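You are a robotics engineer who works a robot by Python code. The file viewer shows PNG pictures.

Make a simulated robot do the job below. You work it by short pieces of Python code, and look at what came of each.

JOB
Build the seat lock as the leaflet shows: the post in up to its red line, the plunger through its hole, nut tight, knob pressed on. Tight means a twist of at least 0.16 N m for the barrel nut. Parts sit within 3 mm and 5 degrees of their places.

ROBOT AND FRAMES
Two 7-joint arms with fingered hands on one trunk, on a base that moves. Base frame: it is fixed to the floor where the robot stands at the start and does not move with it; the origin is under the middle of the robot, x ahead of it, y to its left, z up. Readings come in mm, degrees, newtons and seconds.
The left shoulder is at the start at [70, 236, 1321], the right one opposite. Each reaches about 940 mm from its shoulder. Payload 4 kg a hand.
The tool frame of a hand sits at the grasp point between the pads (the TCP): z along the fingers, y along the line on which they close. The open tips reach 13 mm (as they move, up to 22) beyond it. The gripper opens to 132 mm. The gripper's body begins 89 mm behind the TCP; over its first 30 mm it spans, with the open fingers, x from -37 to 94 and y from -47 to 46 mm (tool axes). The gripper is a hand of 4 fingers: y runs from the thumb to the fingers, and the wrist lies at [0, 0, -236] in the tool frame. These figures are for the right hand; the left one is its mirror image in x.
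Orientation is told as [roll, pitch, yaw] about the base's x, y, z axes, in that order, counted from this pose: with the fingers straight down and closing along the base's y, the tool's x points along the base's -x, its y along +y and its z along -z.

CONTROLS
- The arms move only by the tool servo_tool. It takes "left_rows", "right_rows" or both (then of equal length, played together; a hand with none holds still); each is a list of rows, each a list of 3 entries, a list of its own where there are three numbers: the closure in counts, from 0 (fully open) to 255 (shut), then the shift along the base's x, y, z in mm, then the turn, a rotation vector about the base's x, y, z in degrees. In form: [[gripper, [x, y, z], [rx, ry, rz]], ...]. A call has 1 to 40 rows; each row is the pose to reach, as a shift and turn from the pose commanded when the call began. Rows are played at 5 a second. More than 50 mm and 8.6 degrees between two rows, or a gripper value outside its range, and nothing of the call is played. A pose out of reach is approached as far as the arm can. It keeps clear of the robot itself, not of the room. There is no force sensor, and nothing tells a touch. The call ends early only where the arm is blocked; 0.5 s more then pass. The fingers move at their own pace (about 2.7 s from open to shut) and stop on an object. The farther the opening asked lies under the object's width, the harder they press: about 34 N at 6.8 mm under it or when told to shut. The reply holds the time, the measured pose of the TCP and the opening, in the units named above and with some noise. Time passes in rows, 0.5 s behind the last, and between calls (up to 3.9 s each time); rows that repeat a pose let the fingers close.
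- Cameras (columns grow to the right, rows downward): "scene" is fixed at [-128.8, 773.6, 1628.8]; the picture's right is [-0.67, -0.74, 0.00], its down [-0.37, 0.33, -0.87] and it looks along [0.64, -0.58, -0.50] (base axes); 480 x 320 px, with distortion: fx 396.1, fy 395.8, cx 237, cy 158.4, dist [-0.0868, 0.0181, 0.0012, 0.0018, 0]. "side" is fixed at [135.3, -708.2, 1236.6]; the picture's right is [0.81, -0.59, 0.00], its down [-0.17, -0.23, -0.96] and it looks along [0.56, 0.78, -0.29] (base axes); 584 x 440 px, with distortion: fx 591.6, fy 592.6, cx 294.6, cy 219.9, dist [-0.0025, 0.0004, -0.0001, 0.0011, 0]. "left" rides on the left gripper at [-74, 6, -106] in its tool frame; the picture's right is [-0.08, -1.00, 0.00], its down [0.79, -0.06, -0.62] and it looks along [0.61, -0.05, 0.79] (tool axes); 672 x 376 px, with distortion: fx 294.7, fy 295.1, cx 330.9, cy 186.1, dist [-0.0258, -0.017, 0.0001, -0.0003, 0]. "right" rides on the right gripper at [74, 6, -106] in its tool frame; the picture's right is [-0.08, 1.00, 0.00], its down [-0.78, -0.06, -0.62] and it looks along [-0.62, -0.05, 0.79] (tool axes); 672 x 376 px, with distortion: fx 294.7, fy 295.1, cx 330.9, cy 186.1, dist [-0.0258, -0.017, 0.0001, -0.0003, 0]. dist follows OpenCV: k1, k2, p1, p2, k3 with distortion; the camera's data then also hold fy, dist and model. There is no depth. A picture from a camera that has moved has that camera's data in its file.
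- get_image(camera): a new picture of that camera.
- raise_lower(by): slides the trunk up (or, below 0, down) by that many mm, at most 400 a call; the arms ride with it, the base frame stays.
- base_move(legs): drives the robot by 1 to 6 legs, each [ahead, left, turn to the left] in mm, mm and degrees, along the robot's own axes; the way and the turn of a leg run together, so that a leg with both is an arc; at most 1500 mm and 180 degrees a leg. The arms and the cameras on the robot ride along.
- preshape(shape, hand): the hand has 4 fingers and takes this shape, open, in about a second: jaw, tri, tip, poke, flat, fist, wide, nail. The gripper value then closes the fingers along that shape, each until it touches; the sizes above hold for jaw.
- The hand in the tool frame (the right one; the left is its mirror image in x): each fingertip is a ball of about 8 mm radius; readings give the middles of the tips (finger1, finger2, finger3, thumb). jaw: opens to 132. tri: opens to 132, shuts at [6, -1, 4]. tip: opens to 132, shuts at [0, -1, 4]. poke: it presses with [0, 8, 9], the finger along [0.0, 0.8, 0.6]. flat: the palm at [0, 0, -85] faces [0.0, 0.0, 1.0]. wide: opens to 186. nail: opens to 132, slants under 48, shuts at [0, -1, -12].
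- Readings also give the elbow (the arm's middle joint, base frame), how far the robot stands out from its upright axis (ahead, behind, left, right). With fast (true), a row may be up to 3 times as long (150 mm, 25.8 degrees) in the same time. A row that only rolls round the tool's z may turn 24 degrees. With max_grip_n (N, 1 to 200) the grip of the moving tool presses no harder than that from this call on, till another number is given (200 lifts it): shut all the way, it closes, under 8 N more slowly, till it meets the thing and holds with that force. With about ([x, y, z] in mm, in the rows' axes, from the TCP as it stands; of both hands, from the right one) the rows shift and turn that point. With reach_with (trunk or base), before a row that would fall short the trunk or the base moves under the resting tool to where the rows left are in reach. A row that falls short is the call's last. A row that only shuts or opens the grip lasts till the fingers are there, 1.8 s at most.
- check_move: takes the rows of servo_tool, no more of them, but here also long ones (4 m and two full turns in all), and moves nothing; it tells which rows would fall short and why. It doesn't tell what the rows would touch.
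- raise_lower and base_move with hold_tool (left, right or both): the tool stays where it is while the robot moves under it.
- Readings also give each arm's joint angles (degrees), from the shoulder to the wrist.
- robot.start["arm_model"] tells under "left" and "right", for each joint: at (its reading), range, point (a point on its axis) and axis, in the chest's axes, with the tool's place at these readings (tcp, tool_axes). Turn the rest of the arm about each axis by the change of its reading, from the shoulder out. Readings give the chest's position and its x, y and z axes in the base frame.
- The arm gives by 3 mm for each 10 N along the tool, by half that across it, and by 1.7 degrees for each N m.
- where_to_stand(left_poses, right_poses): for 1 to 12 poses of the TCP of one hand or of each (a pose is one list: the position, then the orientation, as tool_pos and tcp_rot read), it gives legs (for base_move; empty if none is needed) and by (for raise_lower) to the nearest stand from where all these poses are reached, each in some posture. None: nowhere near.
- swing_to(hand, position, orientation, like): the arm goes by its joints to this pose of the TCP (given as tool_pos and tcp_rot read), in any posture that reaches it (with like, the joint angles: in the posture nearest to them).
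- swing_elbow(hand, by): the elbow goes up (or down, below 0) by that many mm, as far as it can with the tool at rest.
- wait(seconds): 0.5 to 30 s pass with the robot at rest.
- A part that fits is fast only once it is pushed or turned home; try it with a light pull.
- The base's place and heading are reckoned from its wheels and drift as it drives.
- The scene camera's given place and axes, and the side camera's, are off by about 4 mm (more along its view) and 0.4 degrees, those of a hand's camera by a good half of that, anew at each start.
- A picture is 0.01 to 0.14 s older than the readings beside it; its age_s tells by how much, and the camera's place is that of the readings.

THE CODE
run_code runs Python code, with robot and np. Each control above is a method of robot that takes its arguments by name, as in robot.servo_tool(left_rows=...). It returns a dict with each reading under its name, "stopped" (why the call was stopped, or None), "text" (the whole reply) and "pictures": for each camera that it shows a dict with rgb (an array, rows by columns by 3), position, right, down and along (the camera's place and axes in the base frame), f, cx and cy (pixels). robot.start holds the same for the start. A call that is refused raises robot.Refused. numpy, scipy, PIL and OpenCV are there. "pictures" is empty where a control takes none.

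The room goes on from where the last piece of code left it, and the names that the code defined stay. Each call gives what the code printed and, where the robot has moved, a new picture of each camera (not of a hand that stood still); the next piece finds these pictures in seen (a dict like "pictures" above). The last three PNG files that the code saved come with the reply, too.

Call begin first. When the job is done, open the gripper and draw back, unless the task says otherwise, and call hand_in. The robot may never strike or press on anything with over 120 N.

Request:
begin()

```text
The code runs in /workdir/runs/start0.
time_s: 0.0
left_tool_pos: [532.8, 169.4, 1168.2]
left_tcp_rot: [0.0, 0.1, 0.0]
left_opening: 131.6
left_shape: jaw
left_fingertips: [[-22.9, 74.2, 4.7], [0.3, 74.0, 5.1], [22.3, 73.9, 5.0], [-0.1, -76.3, 4.2]]
left_joint angles: [130.1, 28.5, -119.6, 100.1, -75.7, 32.5, -113.4]
left_elbow: [325.4, 375.6, 1515.3]
right_tool_pos: [510.0, -313.3, 1081.6]
right_tcp_rot: [0.0, 0.2, 0.1]
right_opening: 131.9
right_shape: jaw
right_fingertips: [[23.3, 74.6, 4.9], [0.0, 73.5, 5.3], [-22.5, 74.4, 4.6], [0.2, -75.2, 3.4]]
right_joint angles: [-42.6, 138.2, 34.7, 109.6, -60.5, 25.0, 57.6]
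right_elbow: [269.6, -453.7, 1504.4]
trunk travel left (down, up): [-800.0, 140.0]
robot x, y, heading: [-0.9, -1.7, 0.0]
stands out: [634.0, 288.0, 456.0, 539.0]
chest position: [5.7, -1.0, 1321.0]
chest axes: [[1.0, 0.0, -0.0036], [0.0, 1.0, 0.0005], [0.0036, -0.0005, 1.0]]
at 0 s; pictures: scene, right, left, side
```

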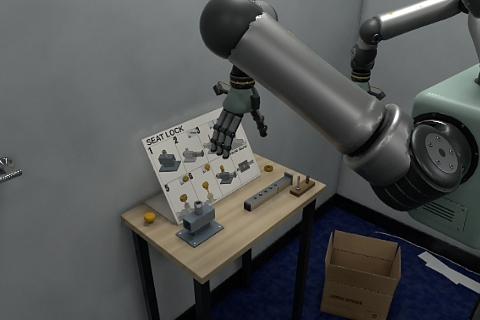

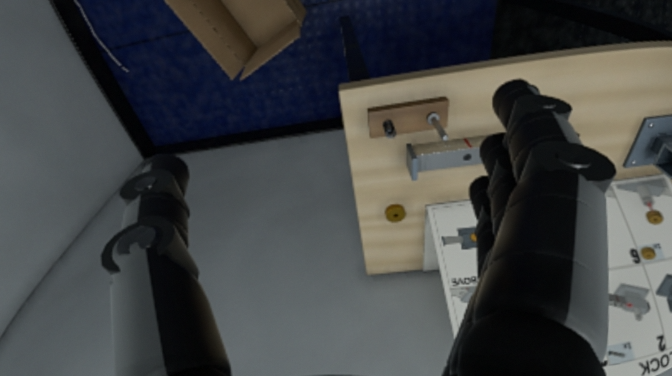

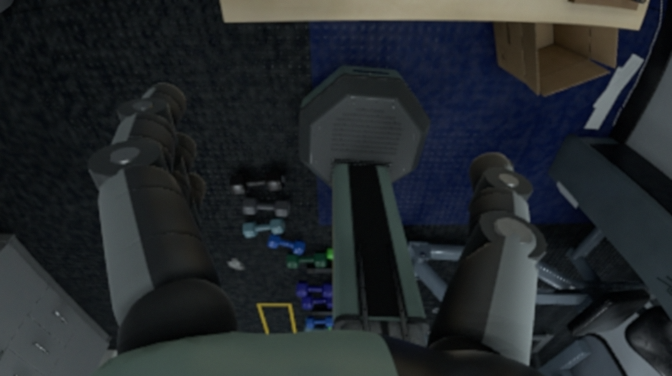

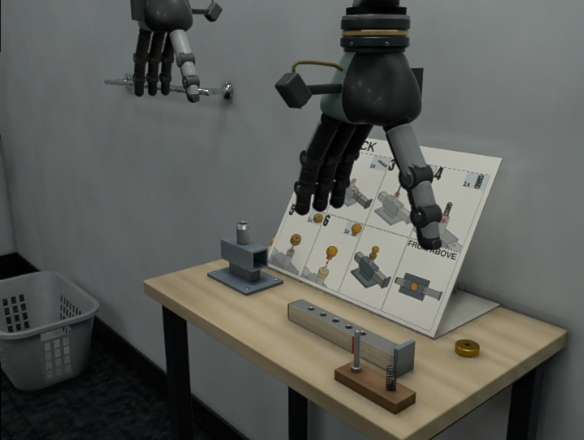

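```python
import cv2, json
from PIL import Image
print(robot.start.keys())
print(robot.start['arm_model'])
for k,p in robot.start['pictures'].items():
    print(k,{a:b for a,b in p.items() if a!='rgb'})
def save(img,name,scale=1,crop=None):
    a=img['rgb'] if isinstance(img,dict) else img
    a=np.asarray(a).astype(np.uint8)
    if crop: a=a[crop[1]:crop[3],crop[0]:crop[2]]
    if scale!=1: a=cv2.resize(a,None,fx=scale,fy=scale,interpolation=cv2.INTER_CUBIC)
    Image.fromarray(a).save(name)
P=robot.start['pictures']
save(P['side'],'a.png',3,(130,130,584,440))
save(P['scene'],'b.png',5,(110,95,340,290))
save(P['right'],'c.png',3,(330,30,672,376))
```

```text
dict_keys(['stopped', 'text', 'time_s', 'left_tool_pos', 'left_tcp_rot', 'left_opening', 'left_shape', 'left_fingertips', 'left_joint angles', 'left_elbow', 'right_tool_pos', 'right_tcp_rot', 'right_opening', 'right_shape', 'right_fingertips', 'right_joint angles', 'right_elbow', 'trunk travel left (down, up)', 'robot x, y, heading', 'stands out', 'chest position', 'chest axes', 'pictures', 'arm_model'])
{'left': {'at': [130.15, 28.47, -119.57, 100.13, -75.65, 32.46, -113.39], 'range': [[-66.0, 170.0], [-23.0, 147.0], [-147.0, 147.0], [2.0, 144.0], [-84.0, 84.0], [-115.0, 115.0], [-172.0, 172.0]], 'point': [[65.2, 162.9, 0.4], [65.2, 236.2, 0.4], [135.0, 285.9, 59.7], [317.9, 377.9, 194.7], [484.4, 154.0, 154.0], [523.4, 170.7, 88.1], [523.8, 170.7, 33.1]], 'axis': [[0.0, -1.0, 0.0005], [-0.6475, 0.0004, 0.7621], [-0.6699, -0.477, -0.5689], [0.3838, 0.4334, -0.8154], [-0.7712, -0.3352, -0.5412], [-0.3969, 0.9179, -0.0029], [-0.0061, 0.0005, 1.0]], 'slides': [False, False, False, False, False, False, False], 'tcp': [524.9, 170.6, -148.3], 'tool_axes': [[-1.0, 0.0, -0.0061], [0.0, 1.0, -0.0005], [0.0061, -0.0005, -1.0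]]}, 'right': {'at': [-42.59, 138.19, 34.74, 109.61, -60.53, 24.96, 57.64], 'range': [[-66.0, 170.0], [-23.0, 147.0], [-147.0, 147.0], [2.0, 144.0], [-84.0, 84.0], [-115.0, 115.0], [-172.0, 172.0]], 'point': [[65.2, -161.6, 0.6], [65.2, -234.9, 0.6], [117.6, -304.3, 58.0], [266.8, -453.0, 183.4], [471.3, -293.5, 72.8], [499.7, -311.3, 1.9], [500.1, -311.4, -53.1]], 'axis': [[0.0, -1.0, 0.0005], [-0.7387, 0.0003, 0.674], [0.5024, -0.6664, 0.5509], [-0.0516, 0.6129, 0.7885], [0.7629, -0.4853, 0.4272], [0.5356, 0.8444, 0.0027], [0.0063, -0.0008, -1.0]], 'slides': [False, False, False, False, False, False, False], 'tcp': [501.2, -311.5, -234.5], 'tool_axes': [[-1.0, 0.0005, -0.0063], [0.0005, 1.0, -0.0008], [0.0063, -0.0008, -1.0]]}}
scene {'position': array([-128.8,  773.6, 1628.8]), 'right': array([-0.6678, -0.7443,  0.    ]), 'down': array([-0.3733,  0.3349, -0.8652]), 'along': array([ 0.644 , -0.5777, -0.5015]), 'f': 396.1, 'cx': 237.0, 'cy': 158.4, 'fy': 395.8, 'dist': array([-0.0868,  0.0181,  0.0012,  0.0018,  0.    ]), 'model': 'radial', 'age_s': 0.036}
right {'position': array([ 434.5, -305.4, 1187.1]), 'right': array([ 0.0781,  0.997 , -0.0019]), 'down': array([ 0.7861, -0.0605,  0.6151]), 'along': array([ 0.6132, -0.0495, -0.7884]), 'f': 294.7, 'cx': 330.9, 'cy': 186.1, 'fy': 295.1, 'dist': array([-0.0258, -0.017 ,  0.0001, -0.0003,  0.    ]), 'model': 'radial', 'age_s': 0.02}
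left {'position': array([ 607.6,  174.5, 1273.6]), 'right': array([ 7.660e-02, -9.971e-01, -5.000e-04]), 'down': array([-0.7838, -0.0606,  0.6181]), 'along': array([-0.6163, -0.047 , -0.786 ]), 'f': 294.7, 'cx': 330.9, 'cy': 186.1, 'fy': 295.1, 'dist': array([-0.0258, -0.017 ,  0.0001, -0.0003,  0.    ]), 'model': 'radial', 'age_s': 0.017}
side {'position': array([ 135.3, -708.2, 1236.6]), 'right': array([ 0.8092, -0.5875,  0.    ]), 'down': array([-0.1682, -0.2317, -0.9581]), 'along': array([ 0.5629,  0.7753, -0.2863]), 'f': 591.6, 'cx': 294.6, 'cy': 219.9, 'fy': 592.6, 'dist': array([-0.0025,  0.0004, -0.0001,  0.0011,  0.    ]), 'model': 'radial', 'age_s': 0.093}
at 0 s; pictures: a.png, b.png, c.png
```

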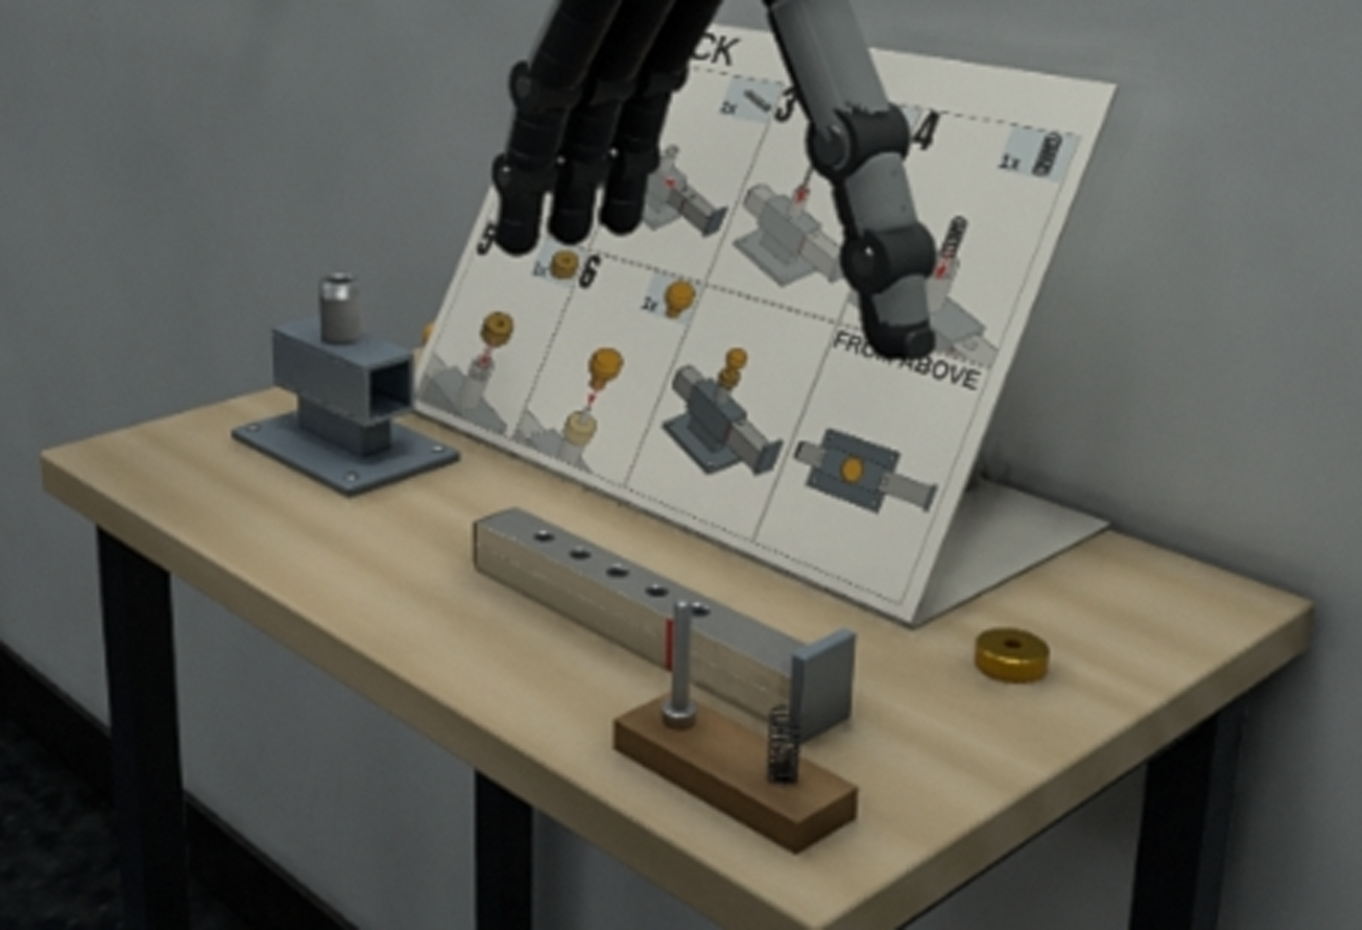

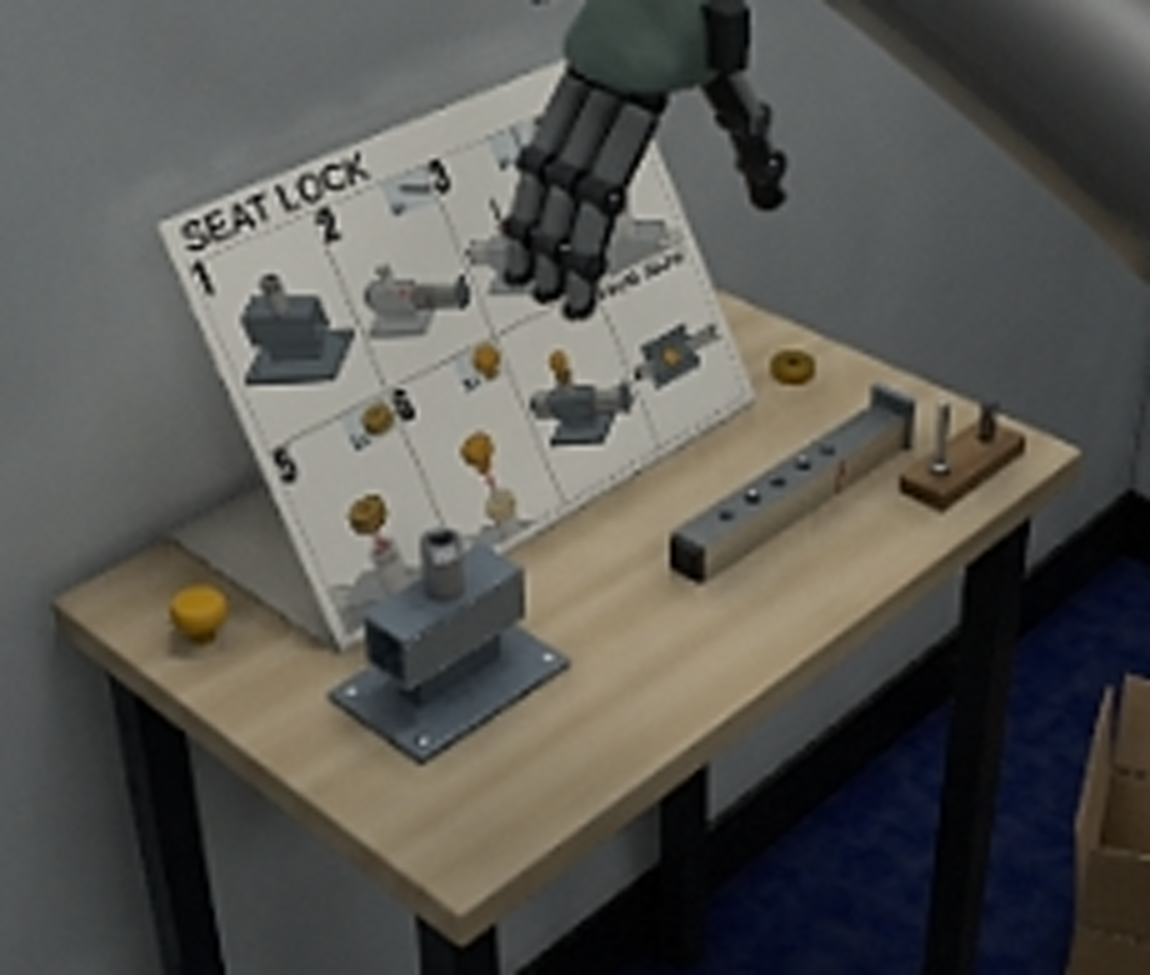

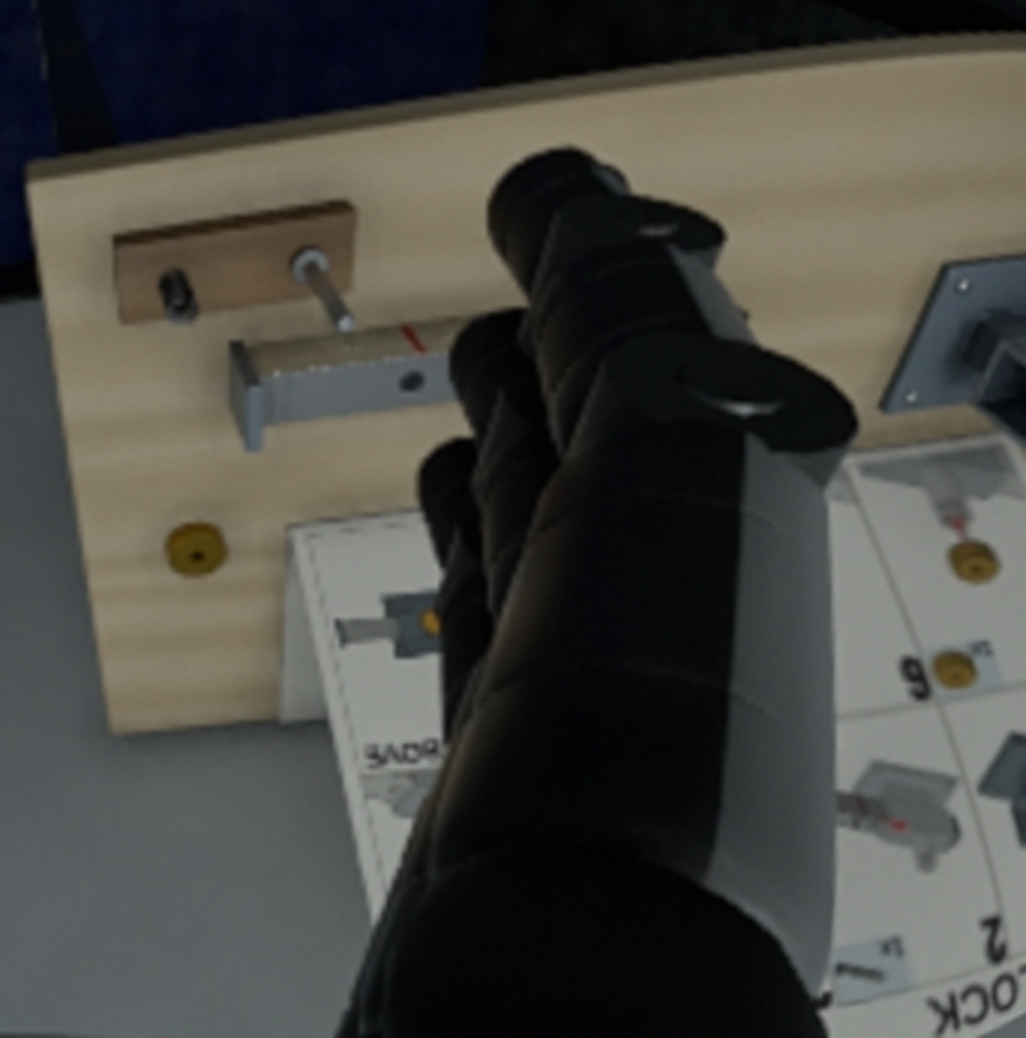

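```python
from scipy.spatial.transform import Rotation as Rot
np.set_printoptions(precision=2,suppress=True,linewidth=150)
def KD(p):
    K=np.array([[p['f'],0,p['cx']],[0,p.get('fy',p['f']),p['cy']],[0,0,1.]]); return K,np.array(p.get('dist',np.zeros(5)),float)
def CR(p): return np.array([p['right'],p['down'],p['along']],float).T
def ray(p,u,v):
    K,D=KD(p)
    xy=cv2.undistortPointsIter(np.array([[[u,v]]],float),K,D,None,None,(3,50,1e-9))[0,0]
    d=CR(p)@np.array([xy[0],xy[1],1.]); return np.array(p['position'],float),d/np.linalg.norm(d)
def proj(p,X):
    K,D=KD(p); X=np.atleast_2d(np.array(X,float))
    Xc=(X-p['position'])@np.linalg.inv(CR(p)).T
    uv,_=cv2.projectPoints(Xc,np.zeros(3),np.zeros(3),K,D); uv=uv[:,0]
    return uv[0] if len(uv)==1 else uv
def tri(*obs):
    A=np.zeros((3,3));b=np.zeros(3);rs=[]
    for p,u,v in obs:
        o,d=ray(p,u,v);M=np.eye(3)-np.outer(d,d);A+=M;b+=M@o;rs.append((o,M))
    X=np.linalg.solve(A,b)
    return X,[round(float(np.linalg.norm(M@(X-o))),1) for o,M in rs]
def onz(p,u,v,z):
    o,d=ray(p,u,v); return o+d*(z-o[2])/d[2]
def onplane(p,u,v,p0,n):
    o,d=ray(p,u,v); n=np.array(n,float); return o+d*((np.array(p0)-o)@n)/(d@n)
def cz(u,v,crop,s): return (crop[0]+(u+.5)/s-.5, crop[1]+(v+.5)/s-.5)
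sd=lambda u,v:(P['side'],)+cz(u,v,(130,130),3)
sc=lambda u,v:(P['scene'],)+cz(u,v,(110,95),5)
rt=lambda u,v:(P['right'],)+cz(u,v,(330,30),3)
print('nut top',tri(sd(1012,643),sc(793,361),rt(197,554)))
print('plunger top',tri(sd(682,604),sc(944,405),rt(345,323)))
print('plunger collar',tri(sd(679,712),sc(940,467),rt(308,265)))
print('spring top',tri(sd(783,712),sc(989,408),rt(180,308)))
print('barrel top',tri(sd(339,277),sc(441,540)))
print('table near right corner',tri(sd(818,928),sc(1080,452),rt(28,183)))
print('table far right corner',tri(sd(1312,604),rt(112,735)))
print('table near left',tri(sd(41,455),sc(460,920)))
print('base near right',tri(sd(350,490),sc(569,660),rt(946,264)))
print('base near left',tri(sd(232,433),sc(422,757)))
print('leaflet bottom right',tri(sd(913,624),sc(754,402),rt(292,524)))
print('leaflet bottom left',tri(sd(416,409),sc(340,650),rt(1005,436)))
print('hole5',tri(sd(698,610),sc(826,450),rt(412,381)))
print('hole1',tri(sd(544,537),sc(727,516)))
print('knob',onz(P['scene'],*cz(198,603,(110,95),5),870))
```

```text
nut top (array([ 798.15, -222.49,  809.41]), [4.0, 4.9, 1.7])
plunger top (array([ 614.58, -183.92,  870.85]), [3.2, 4.7, 2.2])
plunger collar (array([ 614.08, -184.53,  817.58]), [3.5, 5.2, 2.4])
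spring top (array([ 618.96, -243.8 ,  842.1 ]), [4.7, 5.8, 1.2])
barrel top (array([679.24, 211.22, 911.11]), [4.1, 4.1])
table near right corner (array([ 577.19, -307.21,  793.76]), [4.3, 5.0, 1.1])
table far right corner (array([ 993.9 , -269.67,  794.09]), [0.2, 0.2])
table near left (array([520.55, 326.55, 791.65]), [3.8, 3.8])
base near right (array([641.6 , 143.81, 801.95]), [3.9, 3.6, 1.7])
base near left (array([630.52, 269.13, 800.84]), [2.2, 2.2])
leaflet bottom right (array([ 787.72, -167.56,  799.55]), [5.1, 5.7, 2.9])
leaflet bottom left (array([754.24, 246.14, 798.82]), [5.9, 5.5, 5.6])
hole5 (array([ 675.1 , -129.23,  826.4 ]), [3.6, 4.4, 1.9])
hole1 (array([664.68, -19.91, 825.46]), [3.9, 3.9])
knob [766.63 333.64 870.  ]
at 0 s; pictures: none, as the robot has not moved
```

```python
R0=np.diag([-1.,1,-1])
def RPY(r,p,y): return Rot.from_euler('xyz',[r,p,y],degrees=True).as_matrix()@R0
def toRPY(R): return Rot.from_matrix(R@R0.T).as_euler('xyz',degrees=True)
def rv(v): return Rot.from_rotvec(np.array(v,float),degrees=True).as_matrix()
S={'last':robot.start}
cmd={h:[np.array(robot.start[h+'_tool_pos'],float),RPY(*robot.start[h+'_tcp_rot']),0] for h in('left','right')}
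def meas(h,r=None):
    r=r or S['last']; return np.array(r[h+'_tool_pos'],float),RPY(*r[h+'_tcp_rot'])
def sync(h):
    p,R=meas(h); cmd[h][0]=p;cmd[h][1]=R
def show(h,r=None):
    r=r or S['last']
    print(h,'t',r['time_s'],'pos',r[h+'_tool_pos'],'rot',r[h+'_tcp_rot'],'open',r[h+'_opening'],'cmd',cmd[h][0],toRPY(cmd[h][1]),cmd[h][2],'J',r[h+'_joint angles'],'stop',r['stopped'])
def mkrows(h,way,step=30,astep=7):
    p0,Ra,g=cmd[h]; rows=[]; pc,Rc=p0.copy(),Ra.copy()
    for w in way:
        p=pc if w[0] is None else np.array(w[0],float); R=Rc if w[1] is None else w[1]
        g2=g if len(w)<3 or w[2] is None else w[2]
        dr=Rot.from_matrix(R@Rc.T).as_rotvec(degrees=True)
        n=max(1,int(np.ceil(np.linalg.norm(p-pc)/step-1e-6)),int(np.ceil(np.linalg.norm(dr)/astep-1e-6)))
        for i in range(1,n+1):
            t=i/n; Ri=rv(dr*t)@Rc
            rows.append((int(round(g+(g2-g)*t)),pc+(p-pc)*t,Ri))
        pc,Rc,g=p,R,g2
    return rows
def rel(h,rows):
    p0,Ra,_=cmd[h]
    return [[g,[float(x) for x in p-p0],[float(x) for x in Rot.from_matrix(R@Ra.T).as_rotvec(degrees=True)]] for g,p,R in rows]
def play(h,rows,quiet=False,**kw):
    for i in range(0,len(rows),40):
        ch=rows[i:i+40]
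        r=robot.servo_tool(**{h+'_rows':rel(h,ch)},**kw); S['last']=r
        cmd[h]=[ch[-1][1].copy(),ch[-1][2].copy(),ch[-1][0]]
        if r['stopped']:
            print('STOPPED',r['text']); sync(h); break
    if not quiet: show(h)
    return r
def go(h,p=None,R=None,g=None,step=30,astep=7,hold=0,quiet=False,**kw):
    rows=mkrows(h,[(p,R,g)],step,astep); rows+= [rows[-1]]*hold
    return play(h,rows,quiet,**kw)
def chk(h,way):
    rows=mkrows(h,way,step=1e4,astep=60)
    r=robot.check_move(**{h+'_rows':rel(h,rows)}); print(r['text']); return r
def pic(c):
    r=robot.get_image(camera=c); return r['pictures'][c]
chk('left',[((480,380,1150),RPY(0,0,0))])
chk('right',[((620,30,1020),RPY(0,-20,0))])
r=robot.get_image(camera='right'); print(r['text'])
```

```text
every row is in reach
left fingertips at the last pose, as now bent (base frame): [[502.0, 455.0, 1146.0], [479.0, 455.0, 1146.0], [456.0, 455.0, 1146.0], [479.0, 305.0, 1147.0]]
right hand would fall short: row 1 (row 1: joint 1, 2 at its end (1 is at the shoulder); short by 214.0 mm and 12.0 degrees; another posture of the arm reaches the last pose; with reach_with the robot looks for a place from which the rows are in reach)
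right fingertips at the last pose, as now bent (base frame): [[598.0, 105.0, 1009.0], [620.0, 105.0, 1016.0], [641.0, 105.0, 1024.0], [619.0, -44.0, 1017.0]]
taken
at 0 s; pictures: scene, side
```

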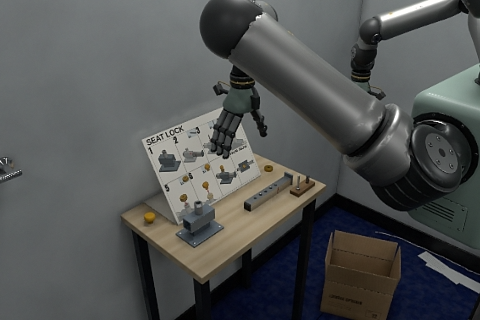

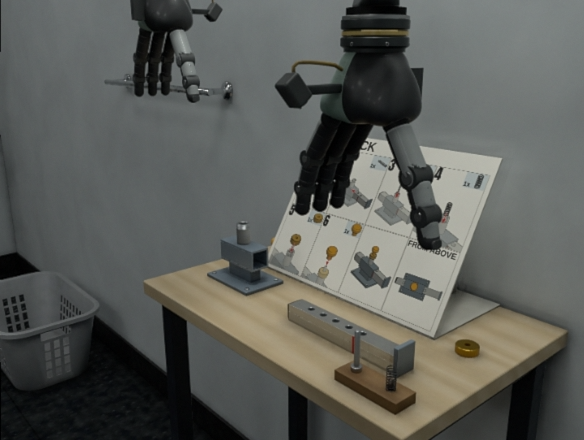

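```python
from scipy.optimize import least_squares
AM=robot.start['arm_model']
def fk(h,q,full=False):
    m=AM[h]; R=np.eye(3); t=np.zeros(3); pts=[]
    for i in range(7):
        a=np.array(m['axis'][i]);a/=np.linalg.norm(a); p=np.array(m['point'][i])
        pts.append(R@p+t)
        Ri=rv(a*(q[i]-m['at'][i])); ti=p-Ri@p
        t=R@ti+t; R=R@Ri
    out=(R@np.array(m['tcp'])+t, R@np.array(m['tool_axes']).T)
    return out+(pts,) if full else out
def ik(h,p,R,chest,q0=None,w=0.0,qref=None):
    lo,hi=np.array(AM[h]['range']).T; mid=(lo+hi)/2; half=(hi-lo)/2
    pc=np.array(p,float)-np.array(chest,float)
    def f(q):
        a,b=fk(h,q)
        return np.r_[a-pc,3*Rot.from_matrix(b@R.T).as_rotvec(degrees=True),3*((q-mid)/half)**3]
    s=least_squares(f,np.clip(q0,lo+1,hi-1),bounds=(lo,hi),max_nfev=60)
    q=s.x; return q,np.linalg.norm(s.fun[:6]),np.min(np.minimum(q-lo,hi-q))
def iks(h,p,R,chest,n=12,seed=0):
    rng=np.random.default_rng(seed); lo,hi=np.array(AM[h]['range']).T; out=[]
    for i in range(n):
        q,e,m=ik(h,p,R,chest,rng.uniform(lo+10,hi-10))
        if e<2 and not any(np.abs(q-o[0]).max()<8 for o in out): out.append((q,m,fk(h,q,True)[2][3]+chest))
    return sorted(out,key=lambda o:-o[1])
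for uv in [(322,314),(385,322),(334,231),(400,241),(328,265),(399,278)]:
    print(uv,onz(P['scene'],*uv,0),onz(P['scene'],*uv,280))
ch=np.array([155,80,1321.])
for nm,p,R in [('housing y0',(680,210,930),RPY(0,0,5)),('housing y95',(680,130,860),RPY(0,0,95)),('housing y-85',(680,130,860),RPY(0,0,-85)),('post 95',(672,-90,812),RPY(0,0,95)),('post -85',(672,-90,812),RPY(0,0,-85)),('plunger',(614,-184,860),RPY(0,0,0)),('leaf',(620,30,1020),RPY(0,-20,0))]:
    print(nm)
    for o in iks('right',p,R,ch): print('  ',o[0].round(0),round(o[1]),o[2].round(0))
```

```text
(322, 314) [ 543.97 -392.12    0.  ] [ 428.32 -191.72  280.  ]
(385, 322) [ 304.6  -579.11    0.  ] [ 230.1  -346.57  280.  ]
(334, 231) [ 882.65 -949.04    0.  ] [ 708.77 -652.91  280.  ]
(400, 241) [  551.12 -1171.49     0.  ] [ 434.24 -837.12  280.  ]
(328, 265) [ 728.91 -683.96    0.  ] [ 581.46 -433.4   280.  ]
(399, 278) [ 403.05 -890.89    0.  ] [ 311.62 -604.75  280.  ]
housing y0
   [  95.  -17. -117.   60.  -67.   18.   74.] 6 [ 544.  -27. 1335.]
housing y95
   [  86.   -4. -115.   68.  -65.    6.  -21.] 19 [ 563. -102. 1287.]
   [  23.  -17.  -21.   78.  -21. -106. -138.] 6 [ 377.  -44. 1030.]
housing y-85
   [  82.   -3. -107.   66.  -71.   -1.  155.] 13 [ 561. -109. 1265.]
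   [  26.  -12.  -37.   77.   26. -107.    9.] 8 [ 392.  -65. 1032.]
post 95
   [  80.   29. -112.   86.  -63.   -7.  -37.] 21 [ 532. -297. 1257.]
   [  13.   -9.    7.   90.  -41. -107. -150.] 8 [ 332. -102.  995.]
post -85
   [  77.   30. -107.   86.  -66.   -9.  140.] 18 [ 527. -301. 1242.]
   [  13.    3.  -17.   92.   24. -105.  -12.] 10 [ 329. -161.  990.]
plunger
   [  86.   48. -114.  106.  -65.   -9.   56.] 19 [ 472. -395. 1294.]
   [   4.    6.   -2.  110.   15. -115. -101.] 0 [ 276. -189.  979.]
leaf
   [ 116.   14. -119.  123.  -63.   -9.  106.] 21 [ 536. -211. 1460.]
at 0 s; pictures: none, as the robot has not moved
```

```python
go('left',(480,380,1150),RPY(0,0,0))
ch=np.array(S['last']['chest position'])
for o in iks('right',(480,-200,1100),RPY(0,0,0),ch): print('  ',o[0].round(0),round(o[1]),o[2].round(0))
q,e,m=ik('right',(480,-200,1100),RPY(0,0,0),ch,np.array([120,30,-120,100,-65,10,80.]));print(q,e,m)
try:
    r=robot.swing_to(hand='right',position=[480,-200,1100],orientation=[0,0,0],like=[float(x) for x in q]);S['last']=r;print(r['text']);sync('right')
except robot.Refused as ex: print(ex)
```

```text
left t 2.8 pos [479.0, 380.4, 1150.9] rot [0.0, 0.1, 0.0] open 131.6 cmd [ 480.  380. 1150.] [0. 0. 0.] 0 J [144.7, 54.7, -138.5, 108.2, -80.9, 26.7, -137.2] stop None
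   [ 128.   37. -125.  115.  -68.   23.   73.] 16 [ 310. -421. 1491.]
   [-47. 146.  49. 116. -62.  25.  75.] 1 [ 303. -410. 1512.]
[ 128.38   36.8  -124.76  115.2   -68.39   23.15   73.46] 0.0242505571460295 15.612950230004998
time_s: 10.4
left_tool_pos: [478.9, 380.7, 1150.5]
left_tcp_rot: [0.0, 0.1, 0.0]
left_opening: 131.6
left_shape: jaw
left_fingertips: [[-22.9, 74.2, 4.7], [0.3, 74.0, 5.1], [22.3, 73.9, 5.0], [-0.1, -76.3, 4.2]]
left_joint angles: [144.7, 54.7, -138.5, 108.2, -81.0, 26.7, -137.2]
left_elbow: [214.9, 504.7, 1485.2]
right_tool_pos: [479.7, -200.0, 1100.1]
right_tcp_rot: [-0.1, -0.1, 0.3]
right_opening: 131.9
right_shape: jaw
right_fingertips: [[23.3, 74.6, 4.9], [0.0, 73.5, 5.3], [-22.5, 74.4, 4.6], [0.2, -75.2, 3.4]]
right_joint angles: [126.7, 38.3, -121.0, 116.0, -71.6, 22.1, 73.3]
right_elbow: [309.9, -428.8, 1476.8]
trunk travel left (down, up): [-800.0, 140.0]
robot x, y, heading: [-0.9, -1.7, 0.0]
stands out: [579.0, 288.0, 592.0, 508.0]
chest position: [4.1, 1.3, 1321.1]
chest axes: [[1.0, 0.0, -0.0032], [0.0, 1.0, -0.0005], [0.0032, 0.0005, 1.0]]
at 10 s; pictures: scene, right, left, side
```

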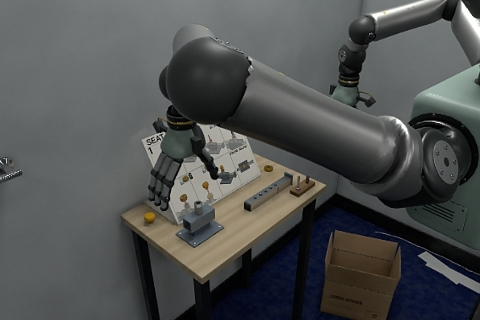

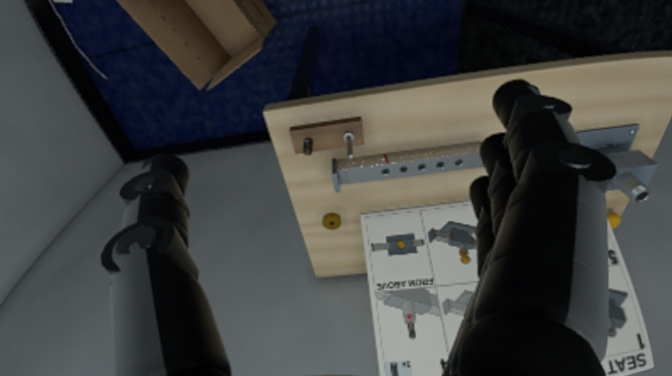

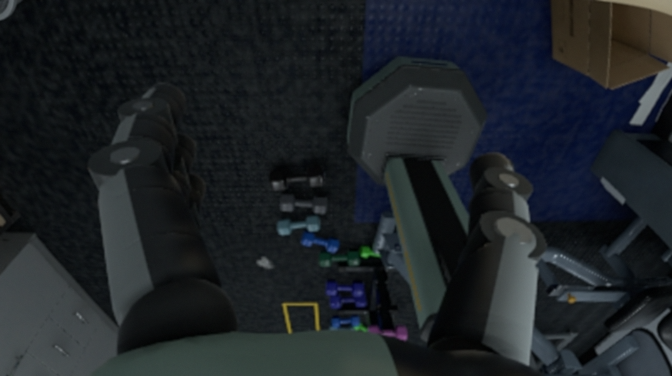

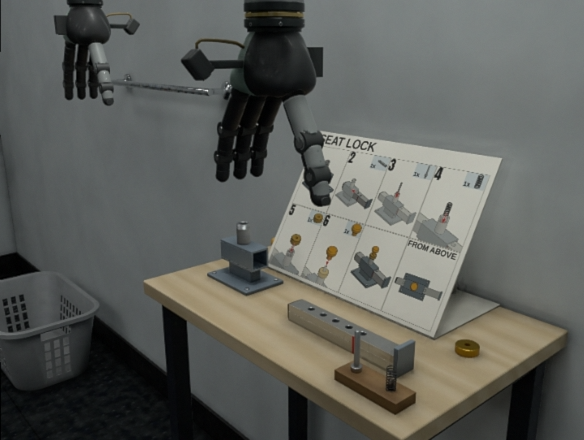

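```python
r=robot.base_move(legs=[[150,110,0]]);S['last']=r;print(r['text']);sync('left');sync('right')
chk('right',[((690,-50,1020),RPY(0,-20,5))])
```

```text
time_s: 12.6
left_tool_pos: [629.7, 491.7, 1150.5]
left_tcp_rot: [0.0, 0.2, -0.1]
left_opening: 131.6
left_shape: jaw
left_fingertips: [[-22.9, 74.2, 4.7], [0.3, 74.0, 5.1], [22.3, 73.9, 5.0], [-0.1, -76.3, 4.2]]
left_joint angles: [144.7, 54.8, -138.5, 108.3, -81.0, 26.7, -137.2]
left_elbow: [364.1, 617.7, 1483.6]
right_tool_pos: [631.0, -88.2, 1100.1]
right_tcp_rot: [-0.1, 0.0, 0.2]
right_opening: 131.9
right_shape: jaw
right_fingertips: [[23.3, 74.6, 4.9], [0.0, 73.5, 5.3], [-22.5, 74.4, 4.6], [0.2, -75.2, 3.4]]
right_joint angles: [126.7, 38.3, -120.9, 116.0, -71.6, 22.2, 73.3]
right_elbow: [460.1, -317.9, 1480.9]
trunk travel left (down, up): [-800.0, 140.0]
robot x, y, heading: [151.9, 111.8, -0.1]
stands out: [580.0, 288.0, 593.0, 507.0]
chest position: [154.0, 111.6, 1319.6]
chest axes: [[1.0, -0.0011, -0.004], [0.0011, 1.0, -0.0011], [0.004, 0.0011, 1.0]]
every row is in reach
right fingertips at the last pose, as now bent (base frame): [[662.0, 20.0, 1008.0], [684.0, 22.0, 1015.0], [706.0, 24.0, 1023.0], [697.0, -126.0, 1016.0]]
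at 13 s; pictures: scene, right, left, side
```

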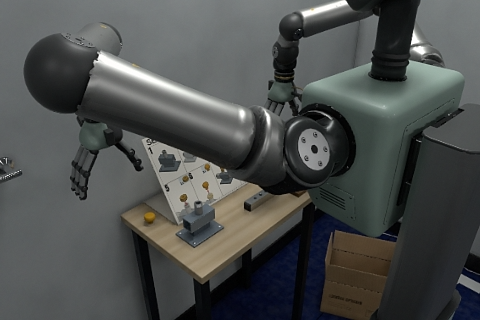

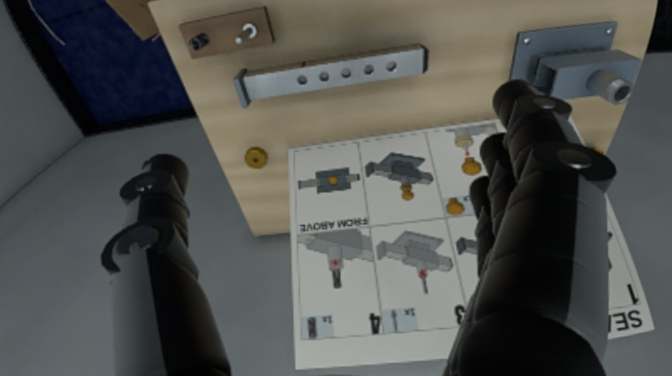

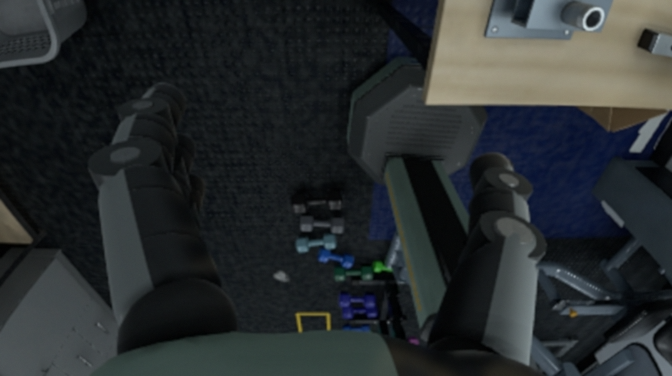

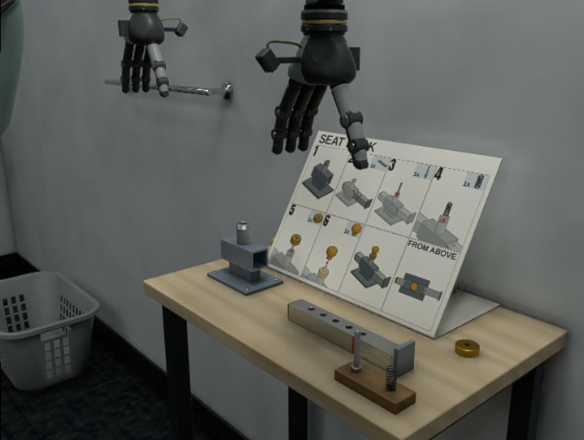

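```python
LOG=[('A0',pic('right'))]
print('leaf top R',tri((P['side'],502,158),(LOG[0][1],296,369)),'top L',tri((P['scene'],142,139),(LOG[0][1],653,332)))
go('right',(735,-55,1000),RPY(0,-15,5)); a=pic('right');LOG.append(('L1',a))
go('right',(720,135,1010),RPY(0,-15,5)); b=pic('right');LOG.append(('L2',b))
save(a['rgb'][::-1,::-1],'a.png',3,(150,0,520,376)); save(b['rgb'][::-1,::-1],'b.png',3,(150,0,520,376))
```

```text
leaf top R (array([ 941.35, -154.5 , 1063.46]), [0.7, 0.7]) top L (array([ 895.62,  258.75, 1064.41]), [5.4, 5.4])
right t 14.6 pos [736.0, -56.0, 1000.5] rot [0.3, -14.8, 4.8] open 131.9 cmd [ 735.  -55. 1000.] [  0. -15.   5.] 0 J [112.7, 31.1, -125.1, 104.8, -56.8, -0.6, 66.5] stop None
right t 16.6 pos [719.3, 133.4, 1010.0] rot [0.3, -14.8, 4.8] open 131.9 cmd [ 720.  135. 1010.] [  0. -15.   5.] 0 J [108.6, 4.9, -115.8, 92.7, -62.8, 2.6, 82.9] stop None
at 17 s; pictures: scene, right, side, a.png, b.png
```

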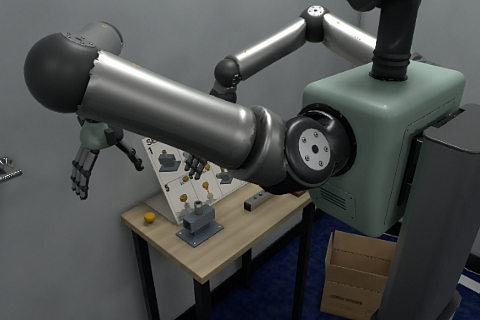

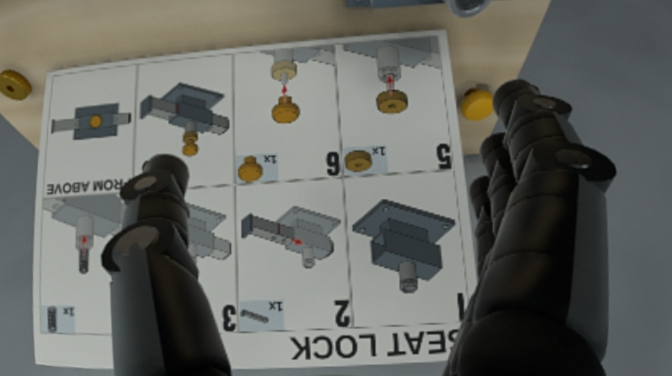

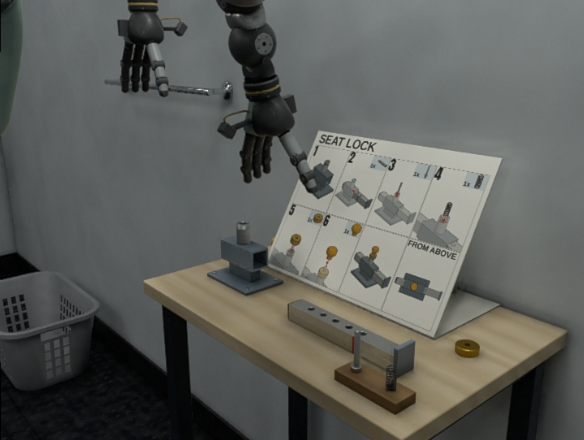

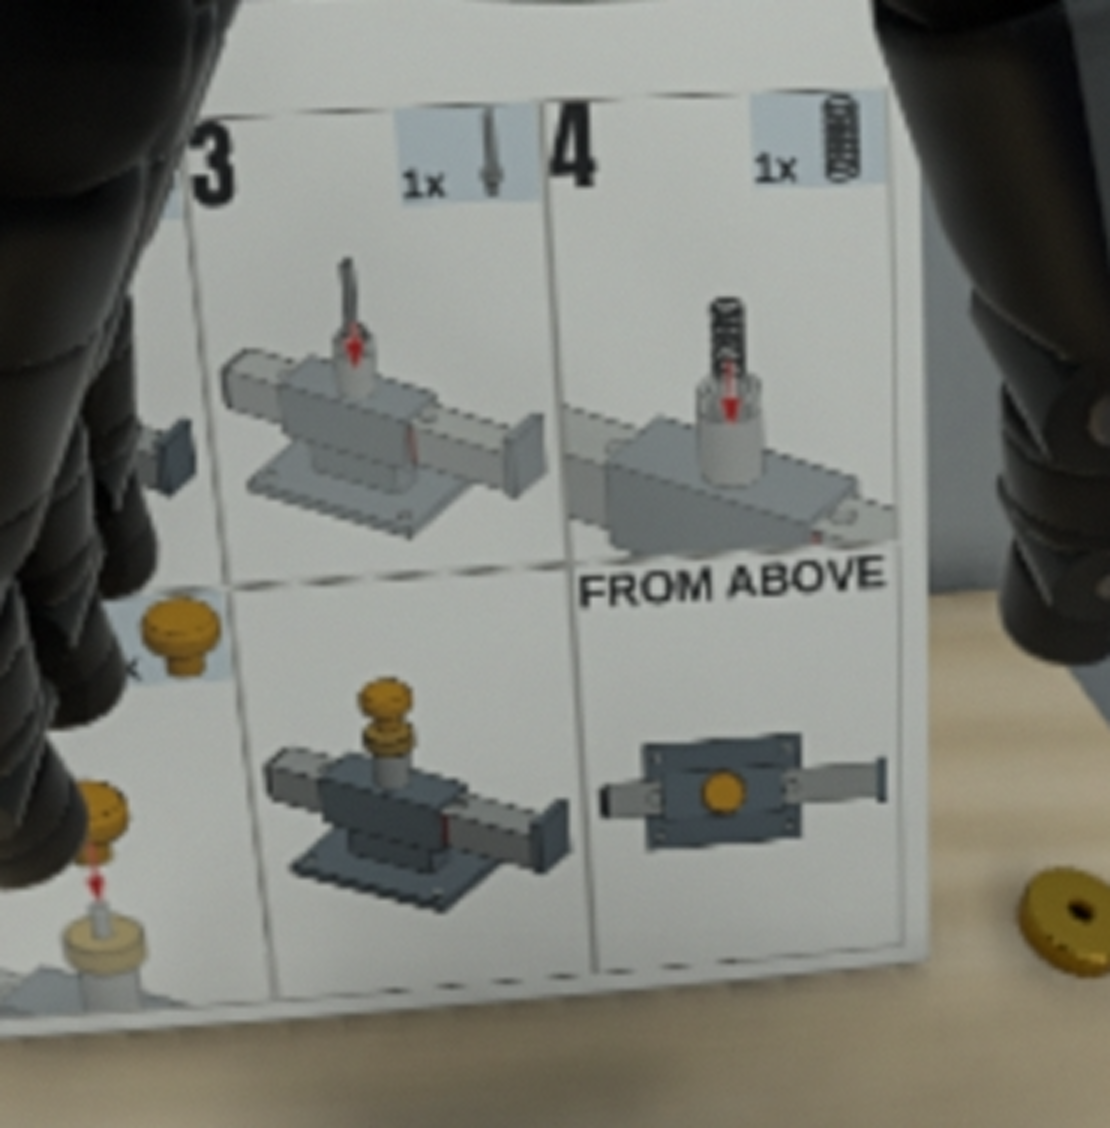

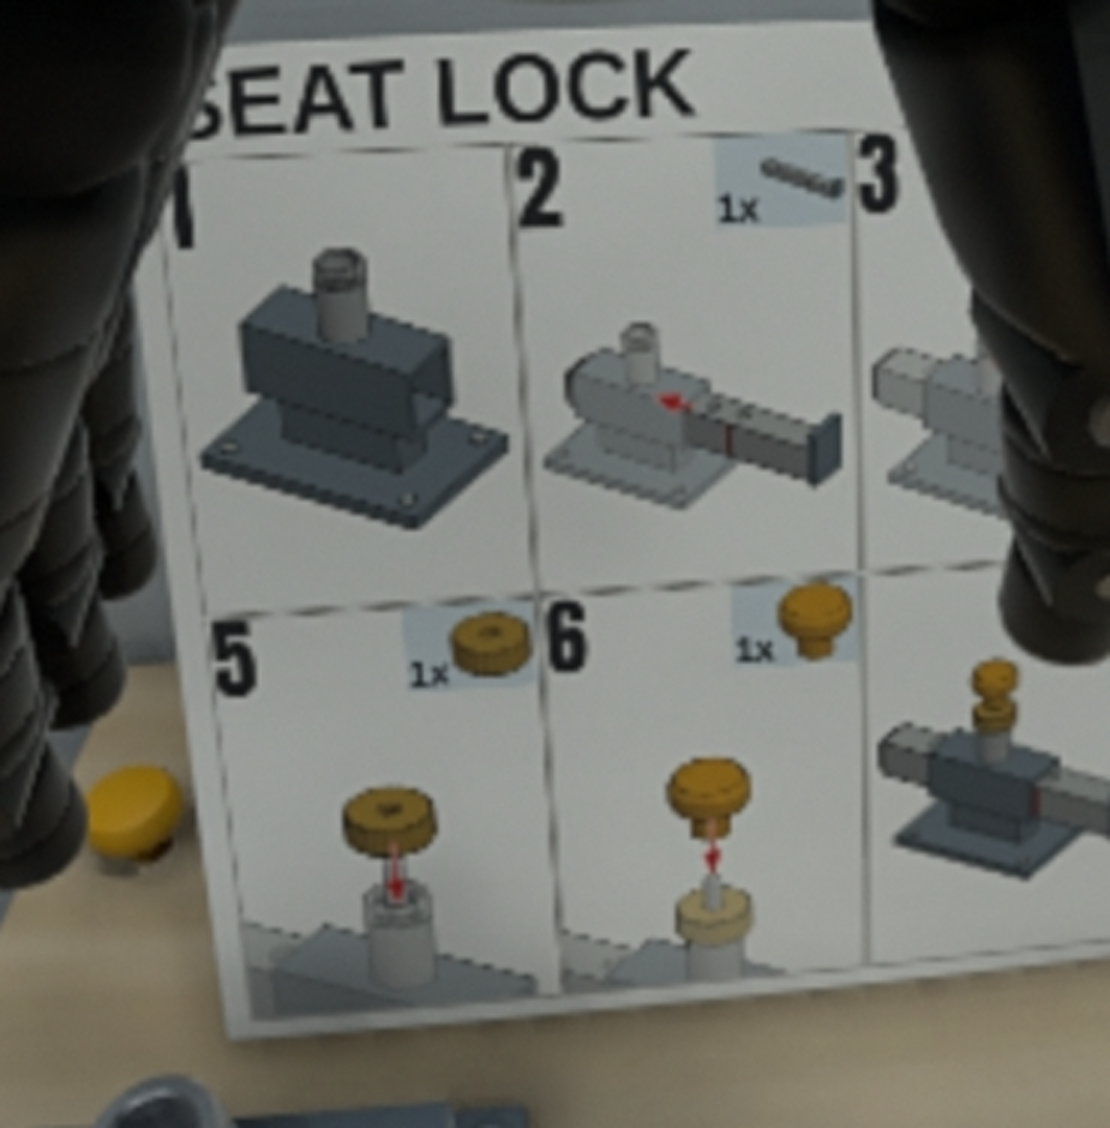

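```python
def snap(tag,c='right'):
    r=robot.get_image(camera=c); p=r['pictures'][c]; p=dict(p)
    if c in('left','right'): p['tool']=meas(c)
    p['cam']=c; V[tag]=p; return p
V={}
for t,p in LOG: V[t]=dict(p); V[t]['cam']='right'
go('right',(635,200,975),RPY(0,0,5)); snap('H1')
go('right',(665,150,950),RPY(0,0,50)); snap('H2')
go('right',(680,120,930),RPY(0,0,95)); snap('H3')
save(V['H1'],'a.png',2);save(V['H2'],'b.png',2);save(V['H3'],'c.png',2)
```

```text
right t 17.9 pos [633.5, 199.8, 974.2] rot [0.2, 0.1, 5.0] open 131.9 cmd [635. 200. 975.] [0. 0. 5.] 0 J [103.5, -5.5, -112.7, 85.5, -66.6, 15.1, 86.5] stop None
right t 20.5 pos [663.6, 149.1, 950.2] rot [0.4, 0.0, 50.0] open 131.9 cmd [665. 150. 950.] [ 0.  0. 50.] 0 J [106.7, -2.2, -124.0, 87.0, -55.8, 18.5, 39.9] stop None
right t 22.4 pos [677.8, 117.7, 930.9] rot [0.1, -0.2, 95.3] open 131.9 cmd [680. 120. 930.] [ 0.  0. 95.] 0 J [106.1, -0.1, -128.7, 87.0, -51.8, 18.0, -7.6] stop None
at 22 s; pictures: scene, right, side, a.png, b.png, c.png
```

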